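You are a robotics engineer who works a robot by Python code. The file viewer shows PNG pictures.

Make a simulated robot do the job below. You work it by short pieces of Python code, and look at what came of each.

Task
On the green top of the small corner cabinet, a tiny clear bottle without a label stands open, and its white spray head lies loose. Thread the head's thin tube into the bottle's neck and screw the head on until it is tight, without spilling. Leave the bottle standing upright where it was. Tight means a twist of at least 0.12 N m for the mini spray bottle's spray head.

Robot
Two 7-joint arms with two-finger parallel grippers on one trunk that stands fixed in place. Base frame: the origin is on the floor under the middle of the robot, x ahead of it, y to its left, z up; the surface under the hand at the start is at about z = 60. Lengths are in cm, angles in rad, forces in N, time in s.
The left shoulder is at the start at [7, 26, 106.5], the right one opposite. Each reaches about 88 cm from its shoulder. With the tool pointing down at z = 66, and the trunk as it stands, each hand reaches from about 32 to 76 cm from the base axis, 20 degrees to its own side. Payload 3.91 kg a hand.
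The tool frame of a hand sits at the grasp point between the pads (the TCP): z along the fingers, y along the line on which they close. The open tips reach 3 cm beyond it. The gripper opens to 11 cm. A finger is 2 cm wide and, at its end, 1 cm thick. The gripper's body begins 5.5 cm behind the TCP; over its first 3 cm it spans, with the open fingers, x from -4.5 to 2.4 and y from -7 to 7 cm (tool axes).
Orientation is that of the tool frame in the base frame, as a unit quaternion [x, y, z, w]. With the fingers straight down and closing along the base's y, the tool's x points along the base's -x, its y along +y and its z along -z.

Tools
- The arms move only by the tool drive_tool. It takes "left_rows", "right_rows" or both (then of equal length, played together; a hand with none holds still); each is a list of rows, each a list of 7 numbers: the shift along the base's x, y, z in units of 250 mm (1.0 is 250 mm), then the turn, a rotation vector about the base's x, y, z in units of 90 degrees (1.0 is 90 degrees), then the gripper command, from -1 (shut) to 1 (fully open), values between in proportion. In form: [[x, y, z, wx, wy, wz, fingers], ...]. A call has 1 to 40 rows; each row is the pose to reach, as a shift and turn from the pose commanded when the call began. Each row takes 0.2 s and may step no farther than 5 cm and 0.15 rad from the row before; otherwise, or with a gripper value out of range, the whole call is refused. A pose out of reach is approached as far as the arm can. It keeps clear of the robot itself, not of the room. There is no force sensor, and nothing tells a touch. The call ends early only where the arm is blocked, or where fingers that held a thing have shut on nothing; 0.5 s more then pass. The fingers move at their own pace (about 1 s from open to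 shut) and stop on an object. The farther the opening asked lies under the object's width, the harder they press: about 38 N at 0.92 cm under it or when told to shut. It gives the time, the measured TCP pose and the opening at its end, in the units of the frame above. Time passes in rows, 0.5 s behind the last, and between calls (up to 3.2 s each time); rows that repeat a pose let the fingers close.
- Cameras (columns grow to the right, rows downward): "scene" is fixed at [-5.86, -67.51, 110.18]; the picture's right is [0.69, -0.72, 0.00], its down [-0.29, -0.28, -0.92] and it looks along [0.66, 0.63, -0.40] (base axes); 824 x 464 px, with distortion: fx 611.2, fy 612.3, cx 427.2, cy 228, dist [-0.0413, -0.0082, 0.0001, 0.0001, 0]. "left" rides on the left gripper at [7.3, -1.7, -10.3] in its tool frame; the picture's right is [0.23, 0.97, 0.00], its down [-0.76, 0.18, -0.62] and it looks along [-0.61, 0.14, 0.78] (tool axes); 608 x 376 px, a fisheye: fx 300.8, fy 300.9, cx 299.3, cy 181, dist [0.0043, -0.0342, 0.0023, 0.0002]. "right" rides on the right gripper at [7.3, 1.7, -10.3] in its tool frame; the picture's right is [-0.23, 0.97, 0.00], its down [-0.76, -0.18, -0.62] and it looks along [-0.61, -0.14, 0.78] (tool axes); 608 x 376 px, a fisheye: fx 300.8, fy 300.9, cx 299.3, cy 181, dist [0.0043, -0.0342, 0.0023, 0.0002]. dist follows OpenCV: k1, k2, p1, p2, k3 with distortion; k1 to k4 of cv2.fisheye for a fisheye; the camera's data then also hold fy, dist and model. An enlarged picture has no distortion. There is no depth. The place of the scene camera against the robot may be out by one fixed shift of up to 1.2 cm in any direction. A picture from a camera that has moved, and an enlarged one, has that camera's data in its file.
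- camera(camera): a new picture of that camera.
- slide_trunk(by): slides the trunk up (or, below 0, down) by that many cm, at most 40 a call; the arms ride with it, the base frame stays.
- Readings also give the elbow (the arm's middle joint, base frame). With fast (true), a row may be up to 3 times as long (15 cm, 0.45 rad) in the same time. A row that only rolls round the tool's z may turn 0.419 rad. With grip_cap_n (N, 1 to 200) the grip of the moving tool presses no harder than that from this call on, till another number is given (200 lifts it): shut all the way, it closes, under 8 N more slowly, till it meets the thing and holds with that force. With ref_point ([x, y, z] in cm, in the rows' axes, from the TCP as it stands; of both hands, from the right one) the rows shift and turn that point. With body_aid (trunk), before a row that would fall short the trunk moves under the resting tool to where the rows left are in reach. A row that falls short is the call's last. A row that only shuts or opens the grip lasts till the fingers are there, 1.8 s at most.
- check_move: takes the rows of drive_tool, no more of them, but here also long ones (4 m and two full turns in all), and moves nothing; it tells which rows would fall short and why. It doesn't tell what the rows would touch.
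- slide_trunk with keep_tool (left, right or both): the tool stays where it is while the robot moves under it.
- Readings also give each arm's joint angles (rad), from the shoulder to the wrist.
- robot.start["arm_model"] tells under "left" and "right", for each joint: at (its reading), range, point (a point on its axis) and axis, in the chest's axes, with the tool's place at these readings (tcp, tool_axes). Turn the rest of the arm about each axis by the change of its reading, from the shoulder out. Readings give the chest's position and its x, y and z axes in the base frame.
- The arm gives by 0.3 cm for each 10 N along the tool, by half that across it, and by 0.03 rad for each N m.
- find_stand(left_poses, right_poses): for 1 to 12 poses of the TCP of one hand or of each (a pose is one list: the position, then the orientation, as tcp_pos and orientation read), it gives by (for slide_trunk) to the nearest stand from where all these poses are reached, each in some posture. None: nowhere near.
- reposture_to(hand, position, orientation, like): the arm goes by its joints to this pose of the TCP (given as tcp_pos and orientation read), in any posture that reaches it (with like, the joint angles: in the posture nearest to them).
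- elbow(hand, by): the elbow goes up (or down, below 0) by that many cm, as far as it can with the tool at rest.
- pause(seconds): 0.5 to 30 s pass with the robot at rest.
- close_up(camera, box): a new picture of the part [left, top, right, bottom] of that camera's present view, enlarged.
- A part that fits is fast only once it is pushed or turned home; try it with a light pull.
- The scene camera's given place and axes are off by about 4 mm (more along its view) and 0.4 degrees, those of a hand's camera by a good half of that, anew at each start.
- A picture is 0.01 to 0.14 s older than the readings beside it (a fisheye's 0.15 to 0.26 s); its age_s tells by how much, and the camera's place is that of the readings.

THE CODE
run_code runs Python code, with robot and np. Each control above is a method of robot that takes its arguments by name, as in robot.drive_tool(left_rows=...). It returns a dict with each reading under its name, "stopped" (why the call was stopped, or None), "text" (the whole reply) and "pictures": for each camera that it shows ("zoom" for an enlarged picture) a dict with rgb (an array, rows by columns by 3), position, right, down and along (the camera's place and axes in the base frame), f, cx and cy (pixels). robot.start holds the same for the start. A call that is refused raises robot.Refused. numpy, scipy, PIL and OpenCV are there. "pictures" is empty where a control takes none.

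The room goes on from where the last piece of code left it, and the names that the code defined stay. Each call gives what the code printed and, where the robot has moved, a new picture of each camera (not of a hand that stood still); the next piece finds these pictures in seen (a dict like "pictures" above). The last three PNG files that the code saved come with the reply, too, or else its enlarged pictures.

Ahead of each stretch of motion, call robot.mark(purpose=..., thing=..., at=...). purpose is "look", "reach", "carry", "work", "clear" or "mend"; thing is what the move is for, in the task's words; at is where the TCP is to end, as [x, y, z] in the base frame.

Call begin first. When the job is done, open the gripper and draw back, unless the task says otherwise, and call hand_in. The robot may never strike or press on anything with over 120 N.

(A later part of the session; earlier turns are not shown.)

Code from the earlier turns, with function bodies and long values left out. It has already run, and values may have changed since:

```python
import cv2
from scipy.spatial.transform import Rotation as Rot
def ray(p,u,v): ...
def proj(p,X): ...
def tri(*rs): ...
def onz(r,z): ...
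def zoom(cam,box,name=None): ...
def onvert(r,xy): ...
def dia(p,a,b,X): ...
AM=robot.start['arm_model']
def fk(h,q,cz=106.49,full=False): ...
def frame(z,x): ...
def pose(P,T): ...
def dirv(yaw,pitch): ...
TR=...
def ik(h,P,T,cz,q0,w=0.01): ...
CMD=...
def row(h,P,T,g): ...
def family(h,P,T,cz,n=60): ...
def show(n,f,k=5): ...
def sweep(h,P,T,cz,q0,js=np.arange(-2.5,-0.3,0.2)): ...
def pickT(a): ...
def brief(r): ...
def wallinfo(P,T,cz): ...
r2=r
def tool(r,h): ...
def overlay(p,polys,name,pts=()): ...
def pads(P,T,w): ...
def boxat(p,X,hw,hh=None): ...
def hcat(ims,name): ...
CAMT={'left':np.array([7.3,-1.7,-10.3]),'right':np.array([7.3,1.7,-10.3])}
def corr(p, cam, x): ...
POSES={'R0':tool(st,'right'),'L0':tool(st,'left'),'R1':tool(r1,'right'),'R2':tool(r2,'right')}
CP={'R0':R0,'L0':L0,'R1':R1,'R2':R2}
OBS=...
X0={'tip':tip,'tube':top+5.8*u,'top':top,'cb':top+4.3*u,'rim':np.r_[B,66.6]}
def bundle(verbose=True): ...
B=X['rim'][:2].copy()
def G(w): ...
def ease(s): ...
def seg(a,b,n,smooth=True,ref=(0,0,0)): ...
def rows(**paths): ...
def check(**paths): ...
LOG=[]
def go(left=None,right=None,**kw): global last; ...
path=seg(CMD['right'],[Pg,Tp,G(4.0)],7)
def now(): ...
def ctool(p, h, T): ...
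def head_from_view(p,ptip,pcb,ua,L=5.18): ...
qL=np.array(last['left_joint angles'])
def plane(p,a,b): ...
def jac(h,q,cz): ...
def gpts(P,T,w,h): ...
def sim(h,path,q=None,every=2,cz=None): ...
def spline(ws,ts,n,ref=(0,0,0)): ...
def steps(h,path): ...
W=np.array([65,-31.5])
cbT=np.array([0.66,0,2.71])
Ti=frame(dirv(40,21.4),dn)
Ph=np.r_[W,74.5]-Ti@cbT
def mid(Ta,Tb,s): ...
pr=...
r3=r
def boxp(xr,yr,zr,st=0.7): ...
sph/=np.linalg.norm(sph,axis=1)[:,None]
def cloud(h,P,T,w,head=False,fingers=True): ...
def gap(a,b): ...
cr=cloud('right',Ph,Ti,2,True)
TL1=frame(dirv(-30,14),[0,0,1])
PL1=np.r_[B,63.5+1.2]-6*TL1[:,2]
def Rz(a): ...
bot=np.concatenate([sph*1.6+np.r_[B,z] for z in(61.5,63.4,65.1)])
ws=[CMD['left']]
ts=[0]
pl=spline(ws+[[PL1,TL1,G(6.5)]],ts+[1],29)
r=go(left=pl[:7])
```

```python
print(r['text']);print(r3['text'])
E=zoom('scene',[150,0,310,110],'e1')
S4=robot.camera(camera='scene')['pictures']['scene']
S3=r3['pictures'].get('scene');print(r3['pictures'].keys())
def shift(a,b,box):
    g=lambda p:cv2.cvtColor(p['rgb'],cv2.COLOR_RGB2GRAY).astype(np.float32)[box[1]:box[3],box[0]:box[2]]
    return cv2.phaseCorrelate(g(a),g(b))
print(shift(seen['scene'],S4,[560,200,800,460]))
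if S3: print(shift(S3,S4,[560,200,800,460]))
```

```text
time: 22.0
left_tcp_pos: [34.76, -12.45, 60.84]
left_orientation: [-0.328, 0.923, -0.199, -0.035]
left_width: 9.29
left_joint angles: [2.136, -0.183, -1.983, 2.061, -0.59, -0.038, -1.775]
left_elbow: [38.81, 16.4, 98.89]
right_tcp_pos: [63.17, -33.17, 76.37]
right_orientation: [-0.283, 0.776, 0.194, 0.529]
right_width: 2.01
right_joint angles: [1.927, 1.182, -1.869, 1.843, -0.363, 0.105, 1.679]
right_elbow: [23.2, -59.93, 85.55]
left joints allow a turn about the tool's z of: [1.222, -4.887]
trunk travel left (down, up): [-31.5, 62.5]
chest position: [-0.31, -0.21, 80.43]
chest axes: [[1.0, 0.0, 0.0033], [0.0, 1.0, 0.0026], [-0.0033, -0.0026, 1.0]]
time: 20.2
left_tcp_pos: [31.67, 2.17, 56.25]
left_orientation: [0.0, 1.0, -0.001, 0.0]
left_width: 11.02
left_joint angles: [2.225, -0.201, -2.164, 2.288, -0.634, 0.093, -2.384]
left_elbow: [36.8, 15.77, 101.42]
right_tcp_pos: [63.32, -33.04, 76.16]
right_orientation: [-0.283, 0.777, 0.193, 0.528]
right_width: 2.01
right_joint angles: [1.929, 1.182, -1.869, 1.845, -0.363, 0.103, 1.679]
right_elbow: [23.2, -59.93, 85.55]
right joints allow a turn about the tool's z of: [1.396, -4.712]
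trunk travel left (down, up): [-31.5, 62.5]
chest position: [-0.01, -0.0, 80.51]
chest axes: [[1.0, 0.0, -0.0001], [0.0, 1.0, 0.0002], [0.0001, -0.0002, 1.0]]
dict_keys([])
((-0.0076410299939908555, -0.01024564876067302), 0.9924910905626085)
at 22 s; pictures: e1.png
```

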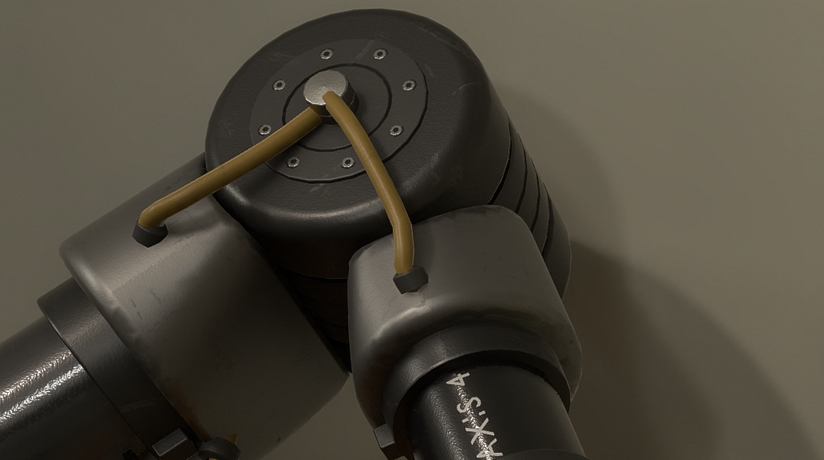

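```python
qtouch=np.array(r['left_joint angles'])
f=sweep('left',CMD['left'][0],CMD['left'][1],80.5,qtouch,js=[-2.3,-2.2,-2.1,-2.0,-1.95]);f.sort(key=lambda a:a[1][2])
for m,q,e in f: print(q.round(2),e.round(1),round(e[:2].sum(),1))
robot.mark(purpose='mend',thing='left elbow off the wall',at=[float(a) for a in CMD['left'][0]])
r=robot.elbow(hand='left',by=3);last=r;print(r['text'])
```

```text
[ 2.42 -0.36 -2.3   2.07 -0.09 -0.01 -1.67] [ 31.4  10.3 105.1] 41.7
[ 2.33 -0.3  -2.2   2.06 -0.25 -0.02 -1.7 ] [ 34.   12.5 103.7] 46.5
[ 2.24 -0.24 -2.1   2.06 -0.41 -0.03 -1.74] [ 36.4  14.4 101.7] 50.8
[ 2.15 -0.19 -2.    2.06 -0.56 -0.04 -1.77] [38.5 15.9 99.5] 54.4
[ 2.1  -0.17 -1.95  2.05 -0.64 -0.04 -1.78] [39.4 16.6 98.2] 56.0
time: 23.0
left_tcp_pos: [35.08, -12.36, 60.68]
left_orientation: [-0.329, 0.922, -0.2, -0.035]
left_width: 9.29
left_joint angles: [2.251, -0.239, -2.108, 2.068, -0.398, -0.026, -1.735]
left_elbow: [36.15, 14.5, 102.1]
right_tcp_pos: [63.31, -33.04, 76.1]
right_orientation: [-0.283, 0.776, 0.194, 0.53]
right_width: 2.01
right_joint angles: [1.927, 1.182, -1.869, 1.847, -0.36, 0.101, 1.679]
right_elbow: [23.46, -60.1, 85.5]
trunk travel left (down, up): [-31.5, 62.5]
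chest position: [0.03, 0.03, 80.51]
chest axes: [[1.0, 0.0, 0.0], [0.0, 1.0, 0.0003], [0.0, -0.0003, 1.0]]
at 23 s; pictures: scene
```

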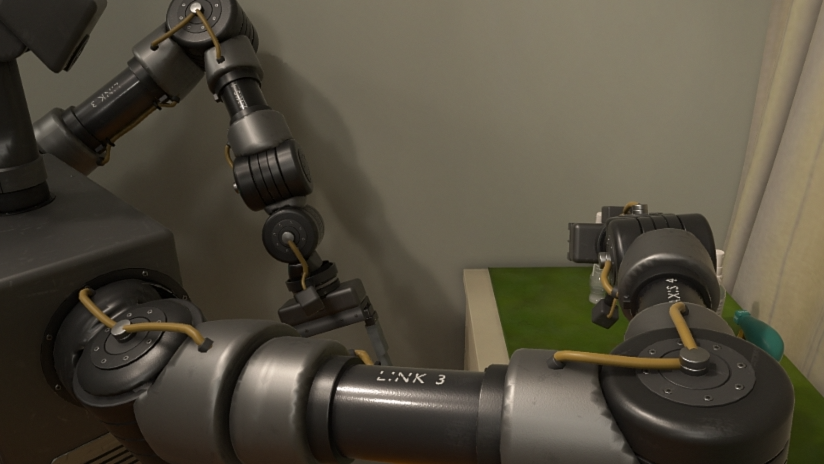

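```python
def sim2(h,path,q,k,mode,cz=80.5):
    q=np.array(q,float);lo,hi=np.array(AM[h]['range']).T;out=[]
    for Pt,Tt,g in path:
        P,T,J=jac(h,q,cz);n=np.linalg.svd(J)[2][-1];m=(lo+hi)/2;hr=(hi-lo)/2
        gq={'mid':m-q,'midn':(m-q)/hr**2,'cub':((m-q)/hr)**3/hr}[mode]
        q=q+k*n*(n@gq)
        for _ in range(8):
            P,T,J=jac(h,q,cz);e=np.r_[Pt-P,20*Rot.from_matrix(Tt@T.T).as_rotvec()]
            dq=J.T@np.linalg.solve(J@J.T+0.1*np.eye(6),e)
            bad=((q<=lo+.01)&(dq<0))|((q>=hi-.01)&(dq>0))
            if bad.any(): J[:,bad]=0;dq=J.T@np.linalg.solve(J@J.T+0.5*np.eye(6),e)
            q=np.clip(q+0.7*dq,lo+.01,hi-.01)
        out.append(q.copy())
    return out
for mode in('mid','midn'):
  for k in(0,0.005,0.01,0.03):
    print(mode,k,[round(float(sim2(h,p,a,k,mode)[-1][2]-b[2]),3) for h,p,a,b in[('right',path,r2['right_joint angles'],LOG[0]['right_joint angles']),('right',pr,LOG[1]['right_joint angles'],r3['right_joint angles']),('left',pl[:7],qL,qtouch)]])
qn=np.array(last['left_joint angles'])
for k in(0,0.005,0.015):
    qs=sim2('left',pl[7:],qn,k,'mid');print(k,[round(float(fk('left',q,80.5,True)[2][3][:2].sum()),1) for q in qs],qs[-1])
def worst(P,T):
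    f=sweep('left',P,T,80.5,[1.5,-0.3,-1.6,1.0,-0.2,-0.5,-1.5],js=[-1.9,-1.75,-1.6,-1.45,-1.3]);return round(float(max(e[:2].sum() for m,q,e in f)),1),round(float(max(q[1] for m,q,e in f)),3)
print([worst(p[0],p[1]) for p in pl[14::2]])
for yaw,back,dz in[(-30,6,1.2),(-26,6,1.2),(-28,5.5,1),(-36,2,0),(-40,2,0),(-44,2,0)]:
    T=frame(dirv(yaw,14),[0,0,1]);print(yaw,back,worst(np.r_[B,63.5+dz]-back*T[:,2],T))
for yaw,w in[(-47,W),(-42,W),(-47,[65,-32.5]),(-45,[64.5,-32.5])]:
    T=frame(dirv(yaw,14),[0,0,1]);print(yaw,w,worst(np.r_[w,63.5]-2*T[:,2],T))
```

```text
mid 0 [-0.011, -0.147, -0.029]
mid 0.005 [0.018, -0.009, -0.008]
mid 0.01 [0.047, 0.123, 0.012]
mid 0.03 [0.16, 0.577, 0.089]
midn 0 [-0.011, -0.147, -0.029]
midn 0.005 [-0.009, -0.133, -0.026]
midn 0.01 [-0.007, -0.118, -0.022]
midn 0.03 [0.0, -0.061, -0.009]
0 [50.3, 50.1, 49.8, 49.5, 49.1, 48.6, 48.2, 47.8, 47.5, 47.4, 47.3, 47.4, 47.6, 47.9, 48.3, 48.6, 48.9, 49.3, 49.6, 49.8, 50.0, 50.0] [ 1.731 -0.391 -2.148  1.024 -0.299 -0.659 -0.711]
0.005 [50.4, 50.4, 50.2, 49.9, 49.6, 49.2, 48.9, 48.6, 48.4, 48.3, 48.4, 48.5, 48.8, 49.1, 49.5, 49.8, 50.1, 50.3, 50.3, 50.2, 50.0, 50.0] [ 1.731 -0.391 -2.148  1.024 -0.299 -0.659 -0.711]
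0.015 [50.7, 50.8, 50.8, 50.7, 50.6, 50.4, 50.2, 50.0, 50.0, 50.0, 50.1, 50.3, 50.7, 51.0, 51.4, 51.8, 52.1, 52.2, 52.1, 51.9, 51.7, 51.6] [ 1.682 -0.358 -2.055  1.026 -0.283 -0.686 -0.842]
[(58.2, -0.214), (57.7, -0.227), (57.7, -0.225), (58.2, -0.21), (58.3, -0.207), (57.6, -0.217), (56.3, -0.246), (55.4, -0.264)]
-30 6 (55.4, -0.264)
-26 6 (53.4, -0.303)
-28 5.5 (53.7, -0.297)
-36 2 (50.3, -0.361)
-40 2 (51.4, -0.339)
-44 2 (52.3, -0.323)
-47 [ 65.  -31.5] (54.7, -0.27)
-42 [ 65.  -31.5] (53.3, -0.298)
-47 [65, -32.5] (53.1, -0.302)
-45 [64.5, -32.5] (52.8, -0.308)
at 23 s; pictures: none, as the robot has not moved
```

```python
t=check(left=pl[7:]);print(t)
if t.startswith('every'):
    robot.mark(purpose='reach',thing='bottle',at=[float(a) for a in PL1])
    r=go(left=pl[7:]);print(r['chest axes'])
```

```text
every row is in reach
t 27.9 stopped None chest [-0.0, -0.1, 80.4]
left [ 69.11 -25.1   66.05] err [ 0.074 -0.022 -0.102] [-0.004  0.002 -0.004] w 6.46 q [1.632, -0.335, -1.969, 1.014, -0.26, -0.7, -0.969] elbow [41.87, 11.06, 80.94]
[[1.0, 0.0, -0.0003], [0.0, 1.0, 0.0003], [0.0003, -0.0003, 1.0]]
at 28 s; pictures: scene, left
```

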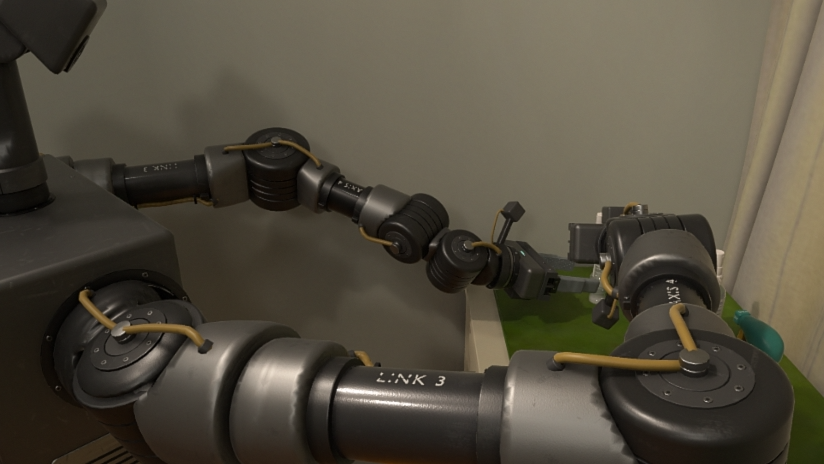

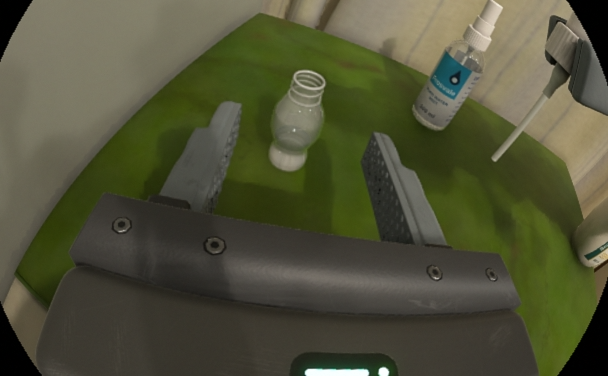

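```python
r4=r;L4=seen['left']
G1=zoom('left',[210,55,400,200],'g1')
G2=zoom('left',[470,10,608,170],'g2')
G3=zoom('right',[210,0,300,70],'g3')
R4=robot.camera(camera='right')['pictures']['right']
hcat([G3,R4],'g3')
```

```text
at 28 s; pictures: g1.png, g2.png, g3.png
```

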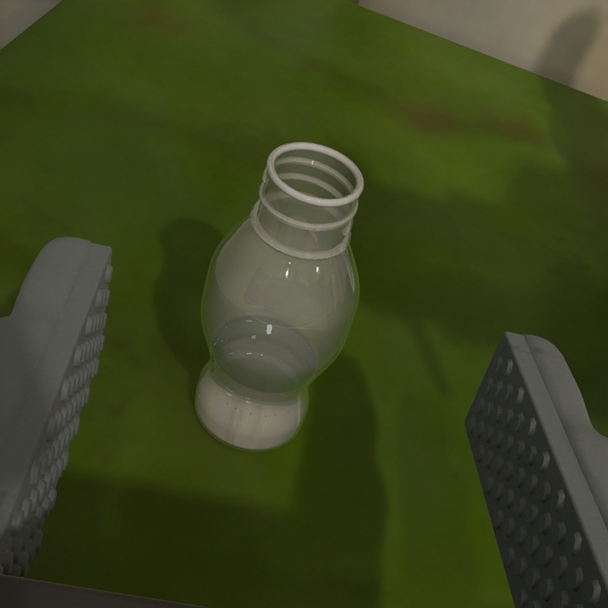

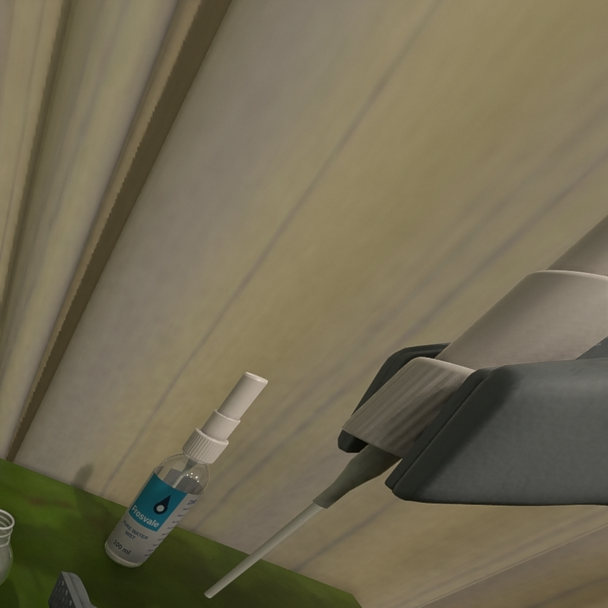

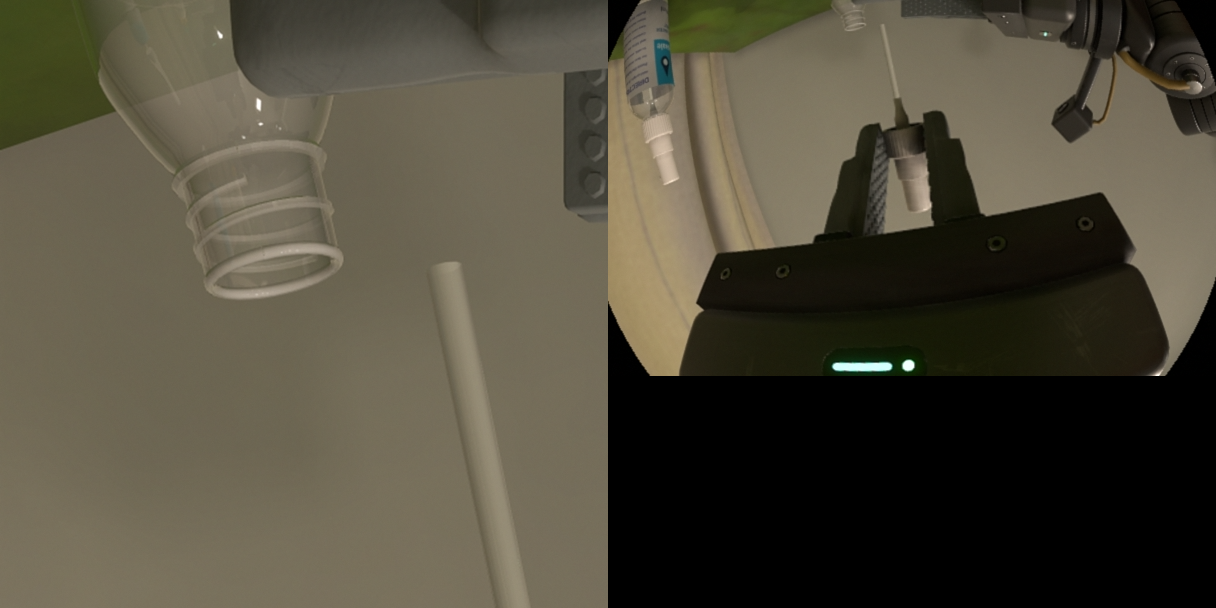

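```python
POSES['L4']=tool(r4,'left');POSES['R4']=tool(r4,'right');CP['L4']=L4;CP['R4']=R4
D2=zoom('right',[220,20,390,190])
OBS+=[('left',G1,'L4',(505,331),('L4',1,3.23)),('left',G1,'L4',(464,425),('L4',-1,3.23)),('left',G1,'L4',(111,248),('L4',1,-3.23)),
('left',G1,'L4',(315,175),'rim'),('right',G3,'R4',(273.5,272),'rim'),('left',G2,'L4',(208,596),'tip2'),('right',G3,'R4',(445,267),'tip2'),
('left',G2,'L4',(321,503),'tube2'),('right',D2,'R4',(250,315),'tube2'),('right',G3,'R4',(564,209),('L4',1,-3.23))]
X0['tip2']=np.r_[W,69.3];X0['tube2']=np.r_[W,73]
CAL,hw,tz,dP,X=bundle();print(dP['L4'],dP['R4'])
B=X['rim'][:2].copy()
TL2=frame(dirv(-40,14),[0,0,1]);PL2=np.r_[B,63.55]-1.8*TL2[:,2]
pg=spline([CMD['left'],[np.r_[B,63.9]-3.9*mid(TL1,TL2,.45)[:,2],mid(TL1,TL2,.45),G(5.8)],[PL2,TL2,G(5.2)]],[0,.5,1],8)
sim('left',pg);print(check(left=pg))
print([round(float(gap(bot,cloud('left',p[0],p[1],(p[2]+1)*5.5))),1) for p in pg])
cl=cloud('left',PL2,TL2,3,fingers=False);print('lowest',cl[:,2].min())
print([round(float(gap(cl,cloud('right',np.r_[B,68.8],Rz(a)@TR,3.5))),1) for a in range(0,360,20)])
```

```text
cost 40.742403854747145 res [ 0.5 -0.7 -0.1 -0.8 -0.   0.6  1.   0.3 -1.8  0.8  0.1 -0.9 -1.4  0.5
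  1.2 -1.5  0.4 -0.1  1.8 -0.2 -0.8  0.7 -0.7 -0.8 -0.4  0.3  0.6 -0.
  0.2  0.4  0.3 -0.3 -0.2 -0.5 -0.1 -0.   0.2 -0.2 -0.1 -0.4 -0.1  0.
  0.9  0.3 -0.6  0.  -0.6 -0.5  0.1  1.2 -0.4  0.8  0.1  0.3  0.3  0.5
  0.4  0.2 -0.1 -0.1 -0.3  0.8 -0.6  0.2 -0.5  0.1 -1.   0.1 -0.7 -0.2
  1.   0.   0.9 -0.4  0.4 -0.8 -0.2  0.7 -0.1  0.3  0.  -0.  -0.  -0.1
 -0.2 -0.3]
{'scene': array([-0.144,  0.043, -0.544, -0.   , -0.006, -0.001]), 'right': array([ 0.096, -0.16 ,  0.045, -0.004, -0.   ,  0.001]), 'left': array([-0.166, -0.072,  0.467,  0.001, -0.005,  0.002])} 0.9664976303925247 2.937565248896379
tip [ 56.675 -35.484  61.903] [0.036 0.032 0.056]
tube [ 55.459 -31.976  61.407] [0.036 0.032 0.059]
top [ 53.595 -26.598  60.566] [0.035 0.032 0.056]
cb [ 54.983 -30.633  61.185] [0.036 0.032 0.06 ]
rim [ 74.178 -27.949  66.609] [0.045 0.03  0.038]
tip2 [ 65.186 -31.363  69.292] [0.051 0.042 0.039]
tube2 [ 65.244 -31.405  73.065] [0.054 0.05  0.04 ]
[-0.038 -0.047  0.02   0.    -0.    -0.   ] [-0.061  0.004 -0.026 -0.     0.001  0.   ]
1 [ 69.7 -25.3  65.7] e0.00 [ 1.63 -0.34 -1.99  0.99 -0.23 -0.66 -0.98] el [42. 11. 81.] 52.7 wr [ 54. -16.  70.] cab 2.7
3 [ 71.1 -25.8  64.8] e0.00 [ 1.6  -0.36 -2.04  0.89 -0.15 -0.54 -1.02] el [42. 10. 80.] 51.8 wr [ 56. -15.  69.] cab 1.8
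5 [ 72.3 -26.5  64.2] e0.00 [ 1.56 -0.38 -2.08  0.76 -0.08 -0.39 -1.06] el [41.  9. 79.] 50.5 wr [ 58. -15.  69.] cab 1.2
7 [ 72.8 -26.8  64. ] e0.00 [ 1.55 -0.4  -2.09  0.69 -0.06 -0.32 -1.07] el [41.  9. 78.] 49.6 wr [ 59. -15.  69.] cab 0.9
every row is in reach
[2.6, 2.2, 1.7, 1.3, 1.1, 1.1, 1.0, 0.9]
lowest 60.949699069635585
[3.3, 2.7, 3.1, 2.7, 3.0, 3.2, 4.2, 4.2, 3.2, 3.0, 2.7, 3.1, 2.7, 3.3, 3.8, 3.1, 2.0, 2.6]
at 28 s; pictures: scene, 114_zoom.png
```

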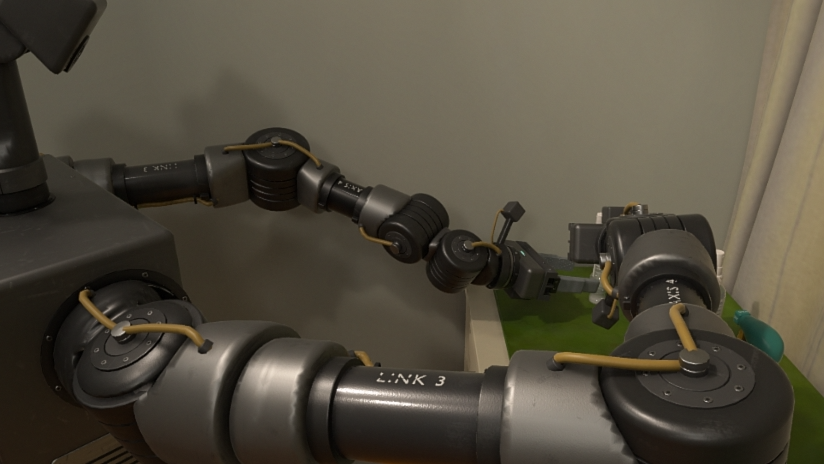

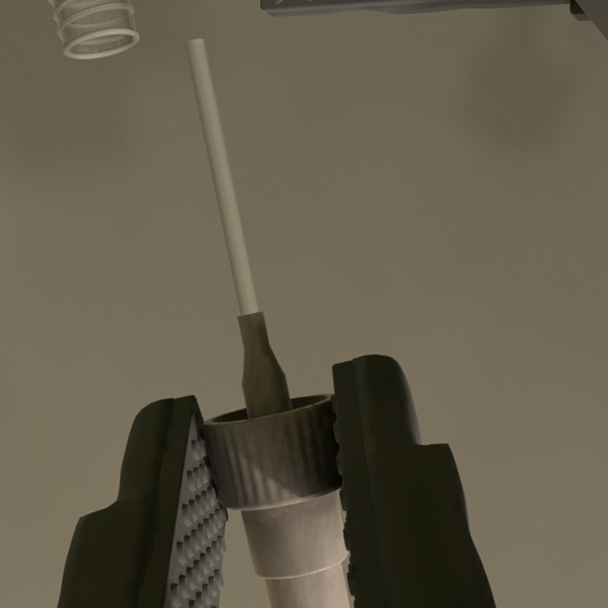

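```python
robot.mark(purpose='reach',thing='bottle',at=[float(a) for a in PL2])
r=go(left=pg);print(r['chest axes'])
G1=zoom('left',[200,60,400,220],'g1')
P,T=tool(r,'left')
def ring(c,rad,ax=(0,0,1)):
    F_=frame(ax,[1,0.1,0.05]);a=np.linspace(0,2*np.pi,40);return np.array(c)+rad*(np.outer(np.cos(a),F_[:,0])+np.outer(np.sin(a),F_[:,1]))
g=ctool(G1,'left',T);up=T.T@[0,0,1]
overlay(g,pads(np.zeros(3),np.eye(3),r['left_width'])+[ring(np.array([0,0,1.8])+up*(66.61-63.55),0.9,up)],'g1');
```

```text
t 29.7 stopped None chest [-0.0, -0.12, 80.4]
left [ 72.73 -26.67  63.72] err [-0.11   0.156 -0.265] [0.001 0.006 0.004] w 5.38 q [1.545, -0.401, -2.082, 0.688, -0.065, -0.325, -1.077] elbow [40.93, 8.84, 78.32]
[[1.0, 0.0, -0.0002], [0.0, 1.0, 0.0005], [0.0002, -0.0005, 1.0]]
at 30 s; pictures: scene, left, g1.png
```

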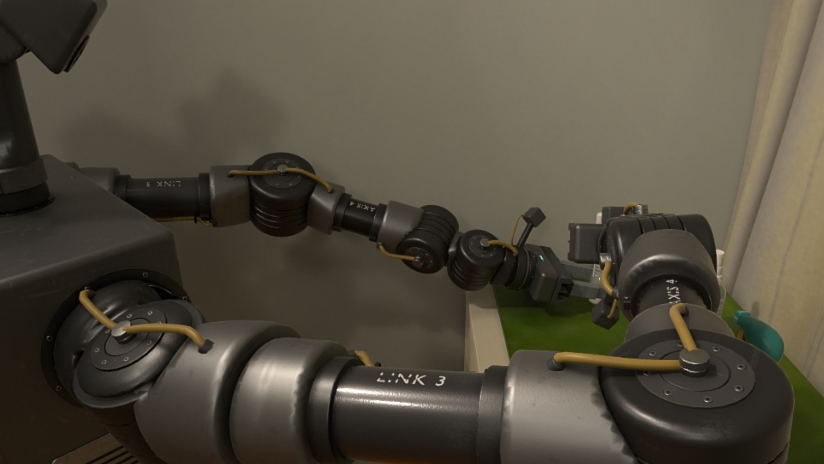

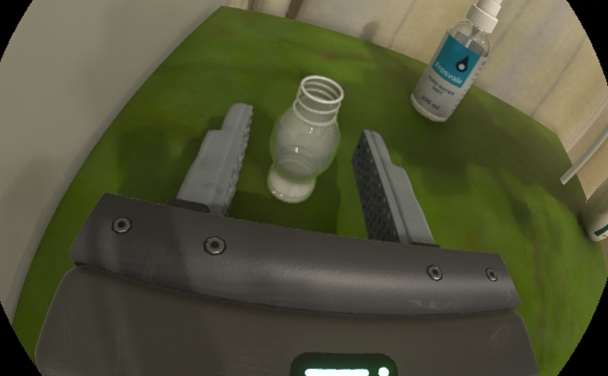

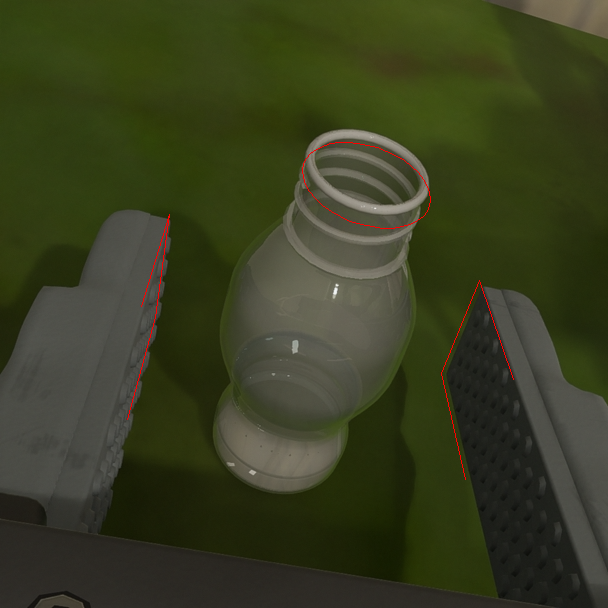

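```python
r5=r;G1a=G1
robot.mark(purpose='reach',thing='bottle',at=[float(a) for a in PL2])
r=go(left=[[PL2,TL2,-1]],grip_cap_n=20);r6=r;print(r['right_width'])
G1=zoom('left',[200,60,400,220],'g1')
TLW=frame(dirv(-42,14),[0,0,1]);Wb=np.array([65.2,-31.4])
PLW=np.r_[Wb,63.45]-1.95*TLW[:,2]
pc=spline([CMD['left'],[PL2+[-1.0,-0.1,0.7],TL2,-1],[(PL2+PLW)/2+[0,0.2,0.9],mid(TL2,TLW,.5),-1],[PLW+[0.8,0.35,0.65],TLW,-1],[PLW,TLW,-1]],[0,.2,.5,.8,1],14)
print(steps('left',pc));sim('left',pc);print(check(left=pc));print(worst(PLW,TLW))
print([round(float(gap(cr,cloud('left',p[0],p[1],3))),1) for p in pc])
print([round(float(gap(cloud('right',Ph-[0,0,d],Ti,2),cloud('left',PLW,TLW,3,fingers=False))),1) for d in range(0,10)])
```

```text
t 31.5 stopped None chest [-0.01, -0.1, 80.41]
left [ 72.74 -26.68  63.74] err [-0.1    0.146 -0.245] [-0.001  0.001 -0.003] w 2.99 q [1.541, -0.4, -2.086, 0.686, -0.052, -0.321, -1.08] elbow [40.87, 8.9, 77.52]
2.01
(np.float64(1.3629310889203734), 0.006658964575037602)
1 [ 72.6 -26.8  64.3] e0.00 [ 1.55 -0.39 -2.08  0.72 -0.06 -0.34 -1.08] el [41.  9. 78.] 50.1 wr [ 58. -15.  69.] cab 1.2
3 [ 71.5 -27.   64.8] e0.00 [ 1.58 -0.37 -2.07  0.8  -0.08 -0.39 -1.07] el [41. 10. 79.] 51.0 wr [ 57. -15.  69.] cab 1.7
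5 [ 69.5 -27.8  64.9] e0.00 [ 1.6  -0.36 -2.06  0.89 -0.09 -0.46 -1.06] el [42. 10. 80.] 51.5 wr [ 56. -16.  69.] cab 1.8
7 [ 67.1 -28.8  64.8] e0.00 [ 1.62 -0.36 -2.04  0.98 -0.1  -0.53 -1.05] el [42. 10. 81.] 51.6 wr [ 53. -17.  69.] cab 1.8
9 [ 64.9 -29.7  64.6] e0.00 [ 1.62 -0.36 -2.04  1.05 -0.11 -0.59 -1.04] el [42. 10. 81.] 51.4 wr [ 51. -17.  69.] cab 1.6
11 [ 64.  -30.1  64.2] e0.00 [ 1.62 -0.37 -2.04  1.07 -0.11 -0.61 -1.04] el [41. 10. 81.] 51.0 wr [ 50. -18.  69.] cab 1.1
13 [ 63.8 -30.1  63.9] e0.00 [ 1.61 -0.37 -2.04  1.07 -0.11 -0.62 -1.04] el [41. 10. 80.] 50.9 wr [ 50. -18.  69.] cab 0.9
every row is in reach
(53.3, -0.298)
[3.7, 3.6, 3.4, 3.3, 3.4, 3.8, 3.7, 3.5, 3.6, 3.8, 4.2, 4.5, 4.7, 4.8]
[6.7, 6.7, 6.2, 5.4, 4.5, 3.6, 2.8, 2.2, 1.8, 1.4]
at 31 s; pictures: scene, left, g1.png
```

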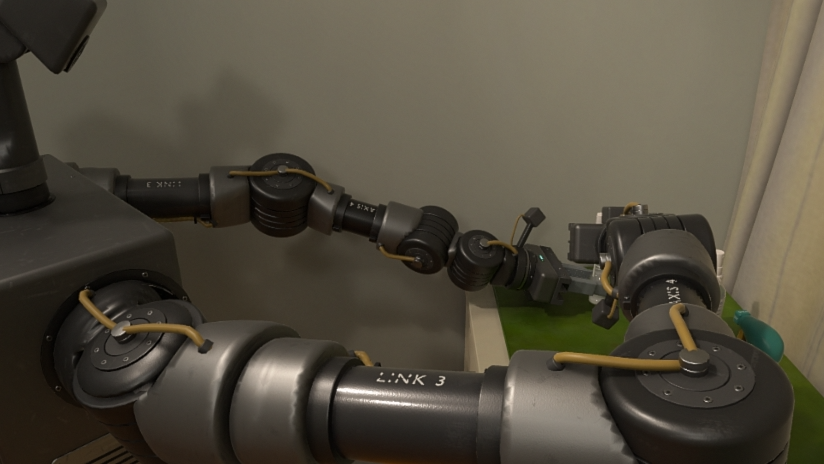

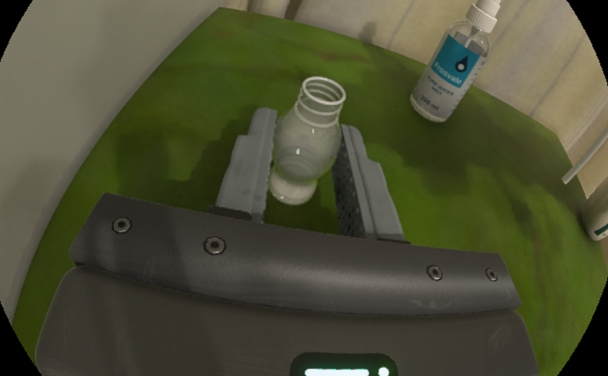

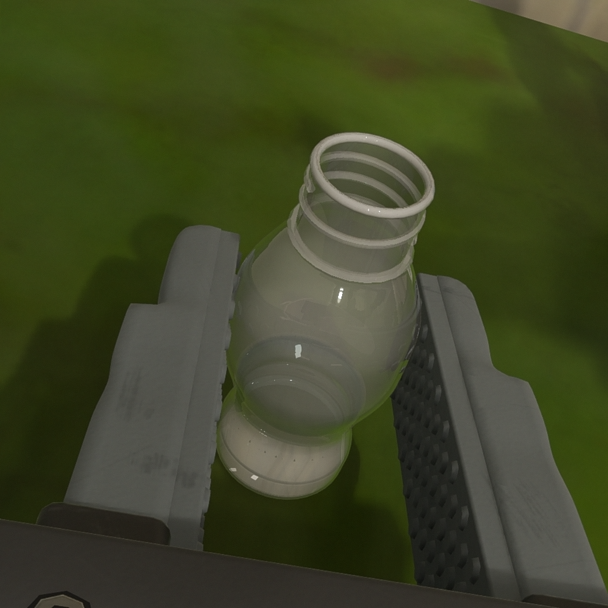

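```python
robot.mark(purpose='carry',thing='bottle',at=[float(a) for a in PLW])
r=go(left=pc);r7=r;print(r['chest axes'],r['right_tcp_pos'])
G1b=G1
G1=zoom('left',[200,60,400,220],'g1')
H1=zoom('left',[270,0,400,130],'h1')
H2=zoom('right',[220,0,330,110],'h2')
```

```text
t 34.7 stopped None chest [0.05, 0.09, 80.64]
left [ 63.86 -29.96  63.84] err [ 0.066  0.174 -0.082] [-0.001  0.     0.   ] w 2.99 q [1.557, -0.349, -1.957, 1.063, -0.098, -0.625, -1.164] elbow [41.61, 10.38, 78.86]
[[1.0, 0.0, -0.0002], [0.0, 1.0, 0.0002], [0.0002, -0.0002, 1.0]] [63.32, -33.07, 76.06]
at 35 s; pictures: scene, left, g1.png, h1.png, h2.png
```

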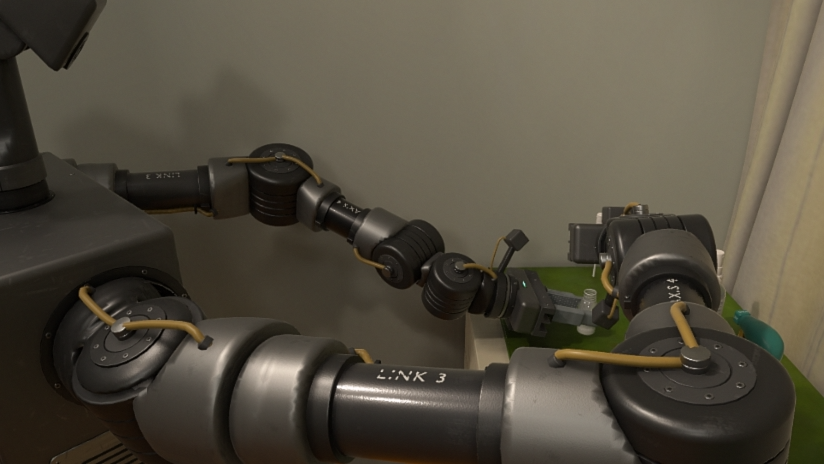

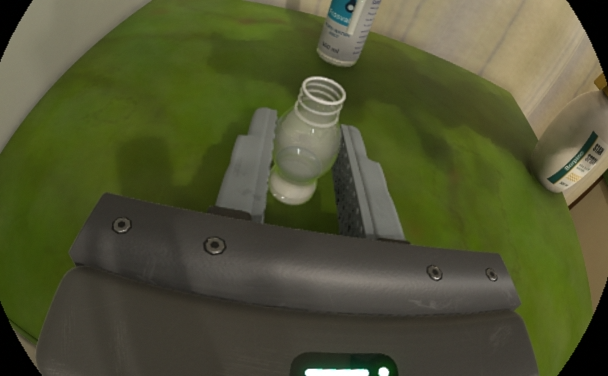

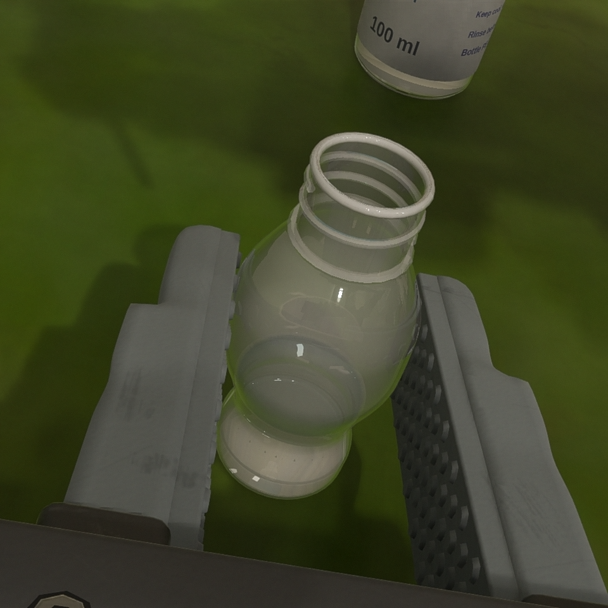

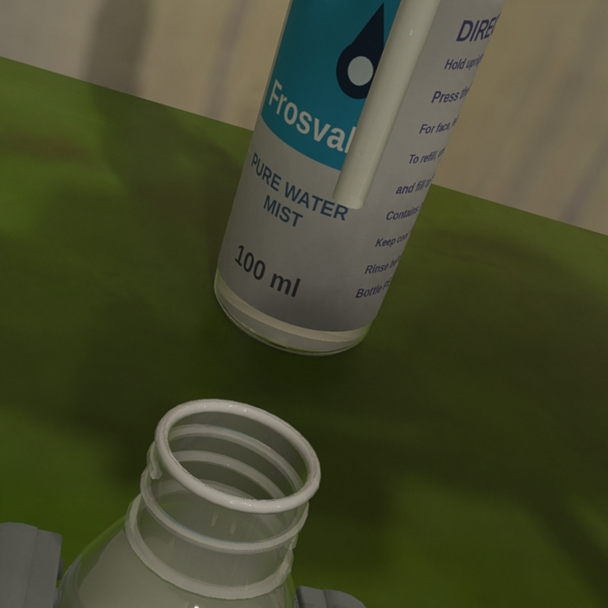

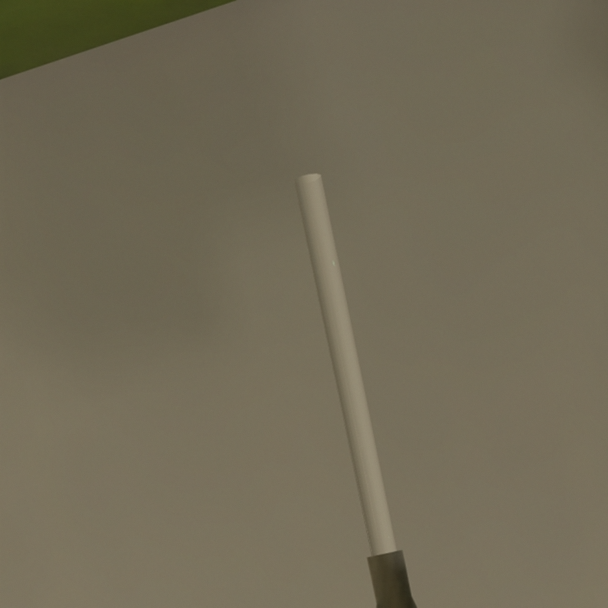

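```python
def cw(p,h,r):
    P,T=tool(r,h);q=dict(p);q['position']=(P+T@CAMT[h]+np.array(p['position']))/2;return corr(q,h,CAL[h])
H3=zoom('scene',[530,262,650,338],'h3')
h1=cw(H1,'left',r7);h2=cw(H2,'right',r7)
print('tip',tri(ray(h1,347,202),ray(h2,309,177)))
for z in(66.6,66.7):print('rim',onz(ray(h1,238,454),z))
rimT=tool(r6,'left')[1].T@(X['rim']-tool(r6,'left')[0]);P,T=tool(r7,'left');print(rimT,P+T@rimT)
overlay(corr(H3,'scene',CAL['scene']),[ring(onz(ray(h1,238,454),66.65),.9),ring(onz(ray(h1,238,454),66.65)-[0,0,6.5],1.3)],'h3',[X['tip2']]);
```

```text
tip (array([ 65.108, -31.385,  69.292]), [0.11331957057749528, 0.1133195705774865])
rim [ 65.189 -31.224  66.6  ]
rim [ 65.097 -31.103  66.7  ]
[3.247 0.047 1.168] [ 65.256 -31.275  66.709]
at 35 s; pictures: h3.png
```

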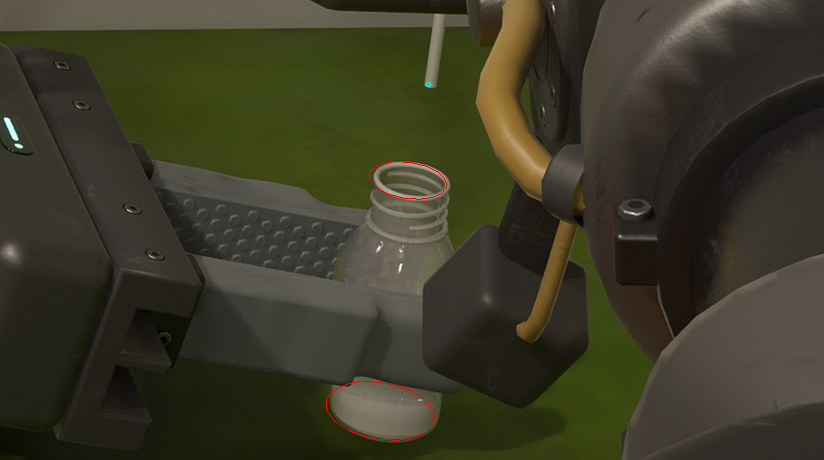

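```python
Pi1=Ph+[-0.02,0.18,-7.1]
p=seg(CMD['right'],[Pi1,Ti,-1],11)
q=sim2('right',p,last['right_joint angles'],0.005,'mid')[-1];pts=fk('right',q,80.5,True)[2]
print(pts[3:],[np.linalg.norm(pts[3:]-s_,axis=1) for s_ in([54.4,-53.8,77.3],[50.8,-57.9,76.3],[51.9,-57.2,69])])
t=check(right=p);print(t)
if t.startswith('every'):
    robot.mark(purpose='work',thing="spray head's tube into the bottle's neck",at=[float(a) for a in Pi1])
    r=go(right=p);r8=r
    H1=zoom('left',[270,20,390,140],'h1')
    H2=zoom('right',[235,60,345,170],'h2')
```

```text
[[ 23.891 -60.148  82.072]
 [ 43.958 -48.554  78.762]
 [ 49.687 -44.164  75.939]
 [ 53.609 -40.872  73.932]] [array([31.525, 11.777, 10.812, 13.383]), array([27.612, 11.842, 13.785, 17.42 ]), array([31.049, 15.269, 14.933, 17.142])]
every row is in reach
t 37.2 stopped None chest [0.04, -0.0, 80.4]
right [ 63.36 -32.85  68.85] err [ 0.128 -0.063 -0.153] [-0.     0.001  0.001] w 2.01 q [1.784, 1.18, -1.941, 1.85, -0.183, 0.051, 1.585] elbow [23.96, -60.08, 82.84]
at 37 s; pictures: scene, right, h1.png, h2.png
```

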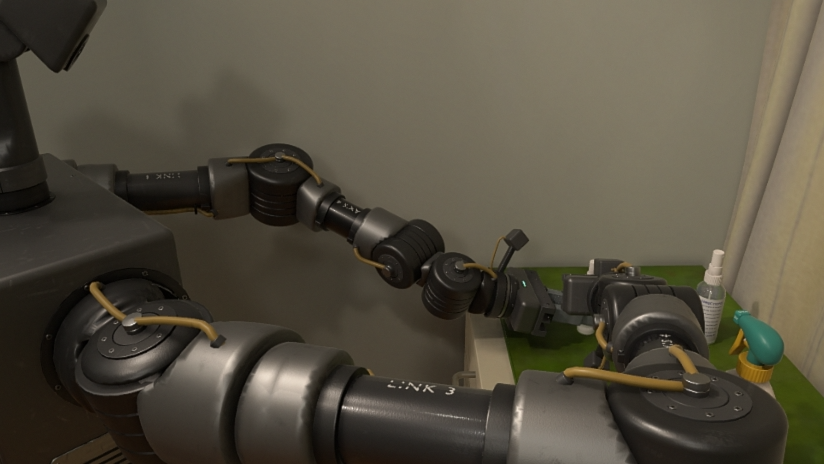

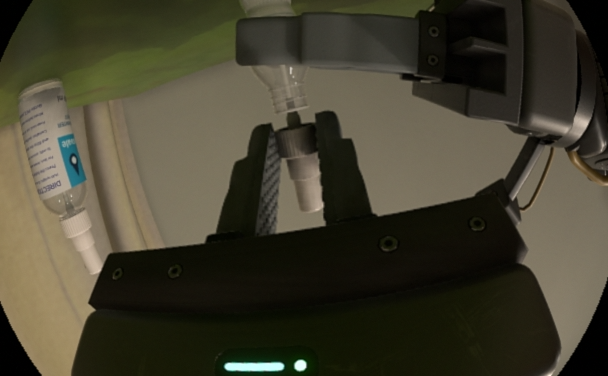

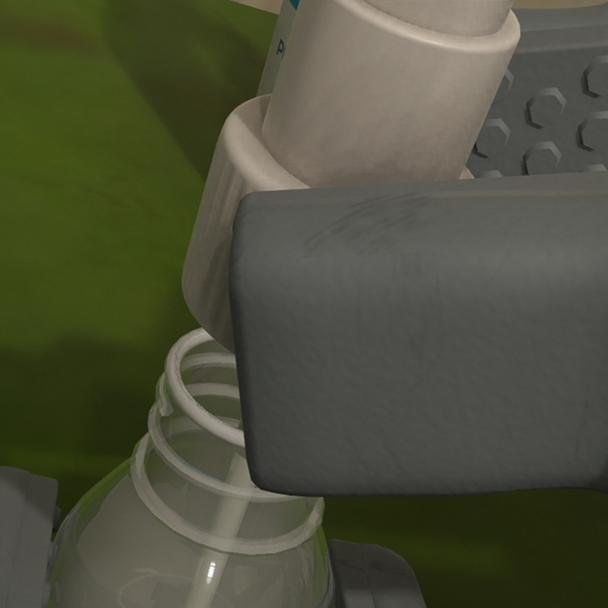

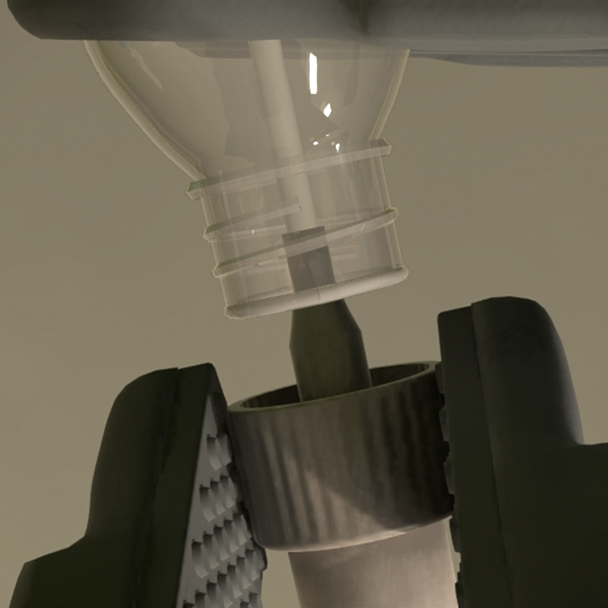

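```python
hl=cw(H1,'left',r7);hr=cw(H2,'right',r8)
rim,e=tri(ray(h1,238,454),ray(hr,317,293));print('rim',rim,e)
def axplane(p,e1,e2):
    n1,_=plane(p,*e1);n2,_=plane(p,*e2);n=n1+n2;n/=np.linalg.norm(n);return n,n@p['position']
def axis_at(pl1,pl2,z):
    return np.linalg.solve(np.array([pl1[0],pl2[0],[0,0,1.]]),[pl1[1],pl2[1],z])
pL=axplane(hl,((262,135),(307,0)),((462,170),(520,35)))
pL2=plane(hl,(215,560),(388,85))
pR=plane(hr,(264,40),(375,595))
print('pL',pL,pL2)
for z in(62,66.65,67.5,70): print(z,axis_at(pL,pR,z),axis_at(pL2,pR,z))
print('cb',onvert(ray(hr,335,386),rim[:2]),'rim',onvert(ray(hr,317,293),rim[:2]),'bead',onvert(ray(hr,289.5,168),rim[:2]),'ctop',onvert(ray(hr,356,528),rim[:2]))
print('thread',[onvert(ray(hr,*q),rim[:2])[2] for q in[(204,235),(213,272),(398,214)]])
print(dia(hr,(225,313),(409,273),rim),dia(hr,(229,409),(442,364),rim))
rimL=onvert(ray(h1,238,454),rim[:2]);print(rimL)
c=axis_at(pL2,pR,rimL[2]+0.92)
overlay(hl,[ring(rimL,.89),ring(c,1.06),ring(axis_at(pL2,pR,rimL[2]+0.92+1.36),1.04)],'h1');
```

```text
rim [ 65.205 -31.234  66.485] [0.0869938073934311, 0.08699380739341164]
pL (array([-0.811, -0.585, -0.025]), np.float64(-36.13823523409383)) (array([-0.807, -0.59 , -0.009]), np.float64(-34.65934364443488))
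62 [ 65.153 -31.128  62.   ] [ 65.047 -31.197  62.   ]
66.65 [ 65.112 -31.269  66.65 ] [ 65.07  -31.297  66.65 ]
67.5 [ 65.104 -31.295  67.5  ] [ 65.074 -31.315  67.5  ]
70 [ 65.082 -31.371  70.   ] [ 65.087 -31.369  70.   ]
cb [ 65.192 -31.213  67.291] rim [ 65.179 -31.193  66.412] bead [ 65.178 -31.193  65.27 ] ctop [ 65.245 -31.296  68.679]
thread [np.float64(65.67668327637938), np.float64(66.0159140275887), np.float64(65.87887906021433)]
1.7622200245923303 2.0617995112703587
[ 65.2   -31.238  66.588]
at 37 s; pictures: h1.png
```

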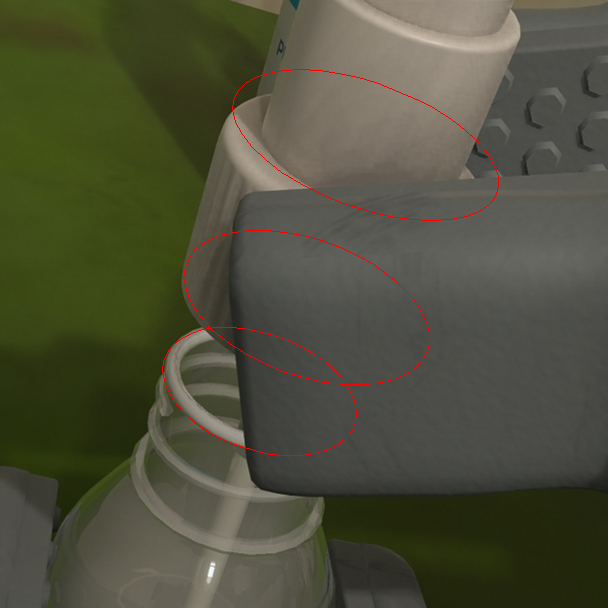

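```python
c0=Pi1+Ti@cbT
Ti2=Rot.from_rotvec([-0.015,0,0]).as_matrix()@Ti
def at(c,T,g=-1,ref=None):
    ref=cbT if ref is None else ref;return [np.array(c)-T@ref,T,g]
dxy=np.array([0.09,0.09,0])
p=[at(c0+dxy*a-[0,0,d],mid(Ti,Ti2,a)) for a,d in[(.5,.12),(1,.3),(1,.5),(1,.7),(1,.9),(1,1.1),(1,1.25),(1,1.35)]]
t=check(right=p);print(t)
if t.startswith('every'):
    robot.mark(purpose='work',thing="spray head onto the bottle's neck",at=[float(a) for a in p[-1][0]])
    r=go(right=p);r9=r;print(r['left_tcp_pos'],r['chest axes'])
    H1=zoom('left',[200,60,400,220],'h1')
    H2=zoom('right',[235,60,345,170],'h2')
```

```text
every row is in reach
t 38.8 stopped None chest [-0.03, -0.08, 80.43]
right [ 63.33 -32.57  68.19] err [0.008 0.103 0.515] [ 0.008 -0.011  0.001] w 2.01 q [1.759, 1.173, -1.941, 1.847, -0.162, 0.038, 1.562] elbow [24.01, -59.81, 82.67]
[63.89, -29.96, 63.79] [[1.0, -0.0001, 0.0006], [0.0001, 1.0, 0.0001], [-0.0006, -0.0001, 1.0]]
at 39 s; pictures: scene, right, h1.png, h2.png
```

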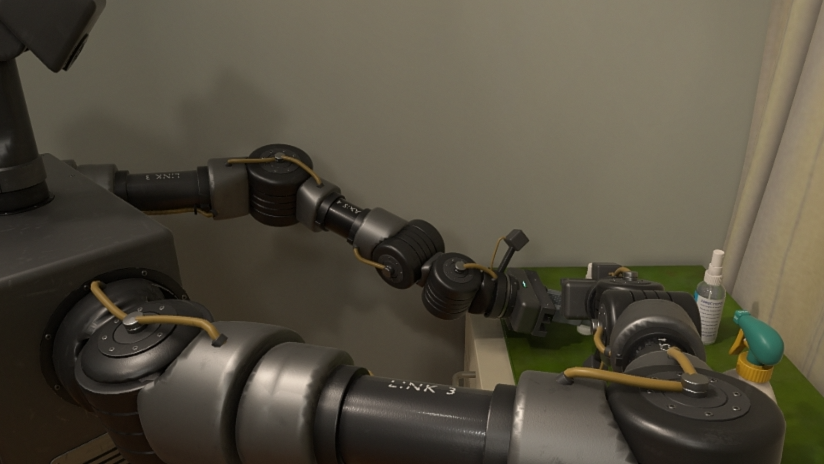

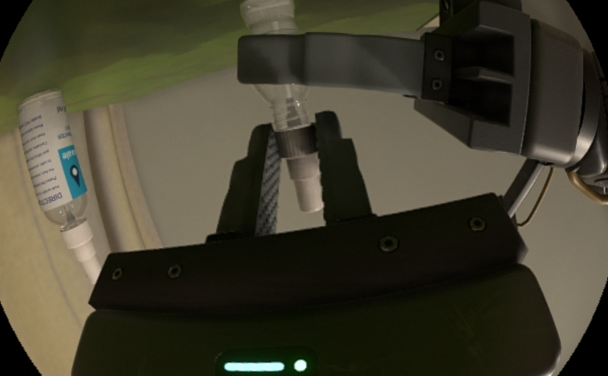

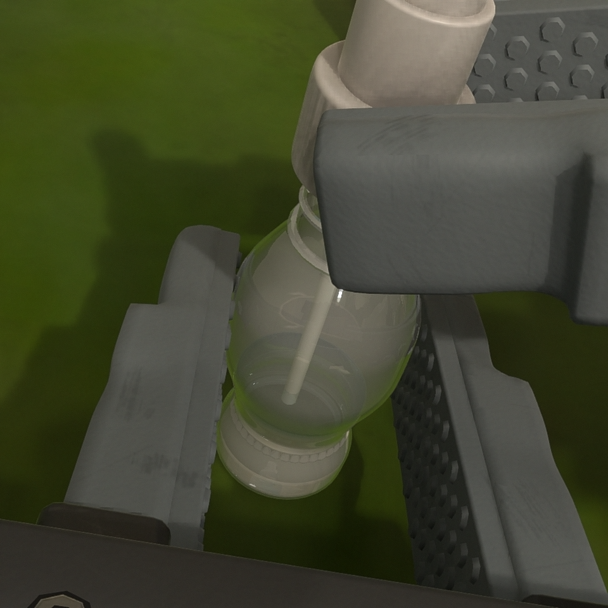

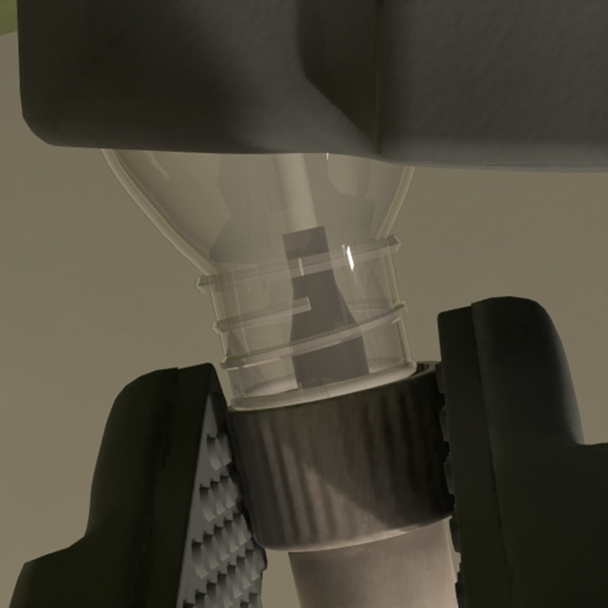

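```python
J1=zoom('left',[280,30,380,130],'j1')
J2=zoom('right',[262,92,326,156],'j2')
hl=cw(H1,'left',r7);hr=cw(H2,'right',r9)
pL=axplane(hl,((338,70),(356,0)),((464,88),(494,15)));pL2=plane(hl,(289,402),(413,43));pR=plane(hr,(293,160),(375,595))
for z in(62,66.65,70): print(z,axis_at(pL,pR,z),axis_at(pL2,pR,z))
print(tri(ray(h1,238,454),ray(hr,324,388)))
pB=plane(hl,(372.5,175),(284,443));print('bottle plane',pB,[axis_at(pB,pR,z) for z in(60,66.6)])
```

```text
62 [ 65.083 -31.021  62.   ] [ 65.136 -30.986  62.   ]
66.65 [ 65.145 -31.075  66.65 ] [ 65.154 -31.069  66.65 ]
70 [ 65.189 -31.114  70.   ] [ 65.167 -31.129  70.   ]
(array([ 65.159, -31.188,  66.65 ]), [0.015849652756812948, 0.015849652756825098])
bottle plane (array([ 0.792,  0.61 , -0.009]), np.float64(32.00698004747696)) [array([ 64.983, -31.046,  60.   ]), array([ 65.1  , -31.104,  66.6  ])]
at 39 s; pictures: j1.png, j2.png
```

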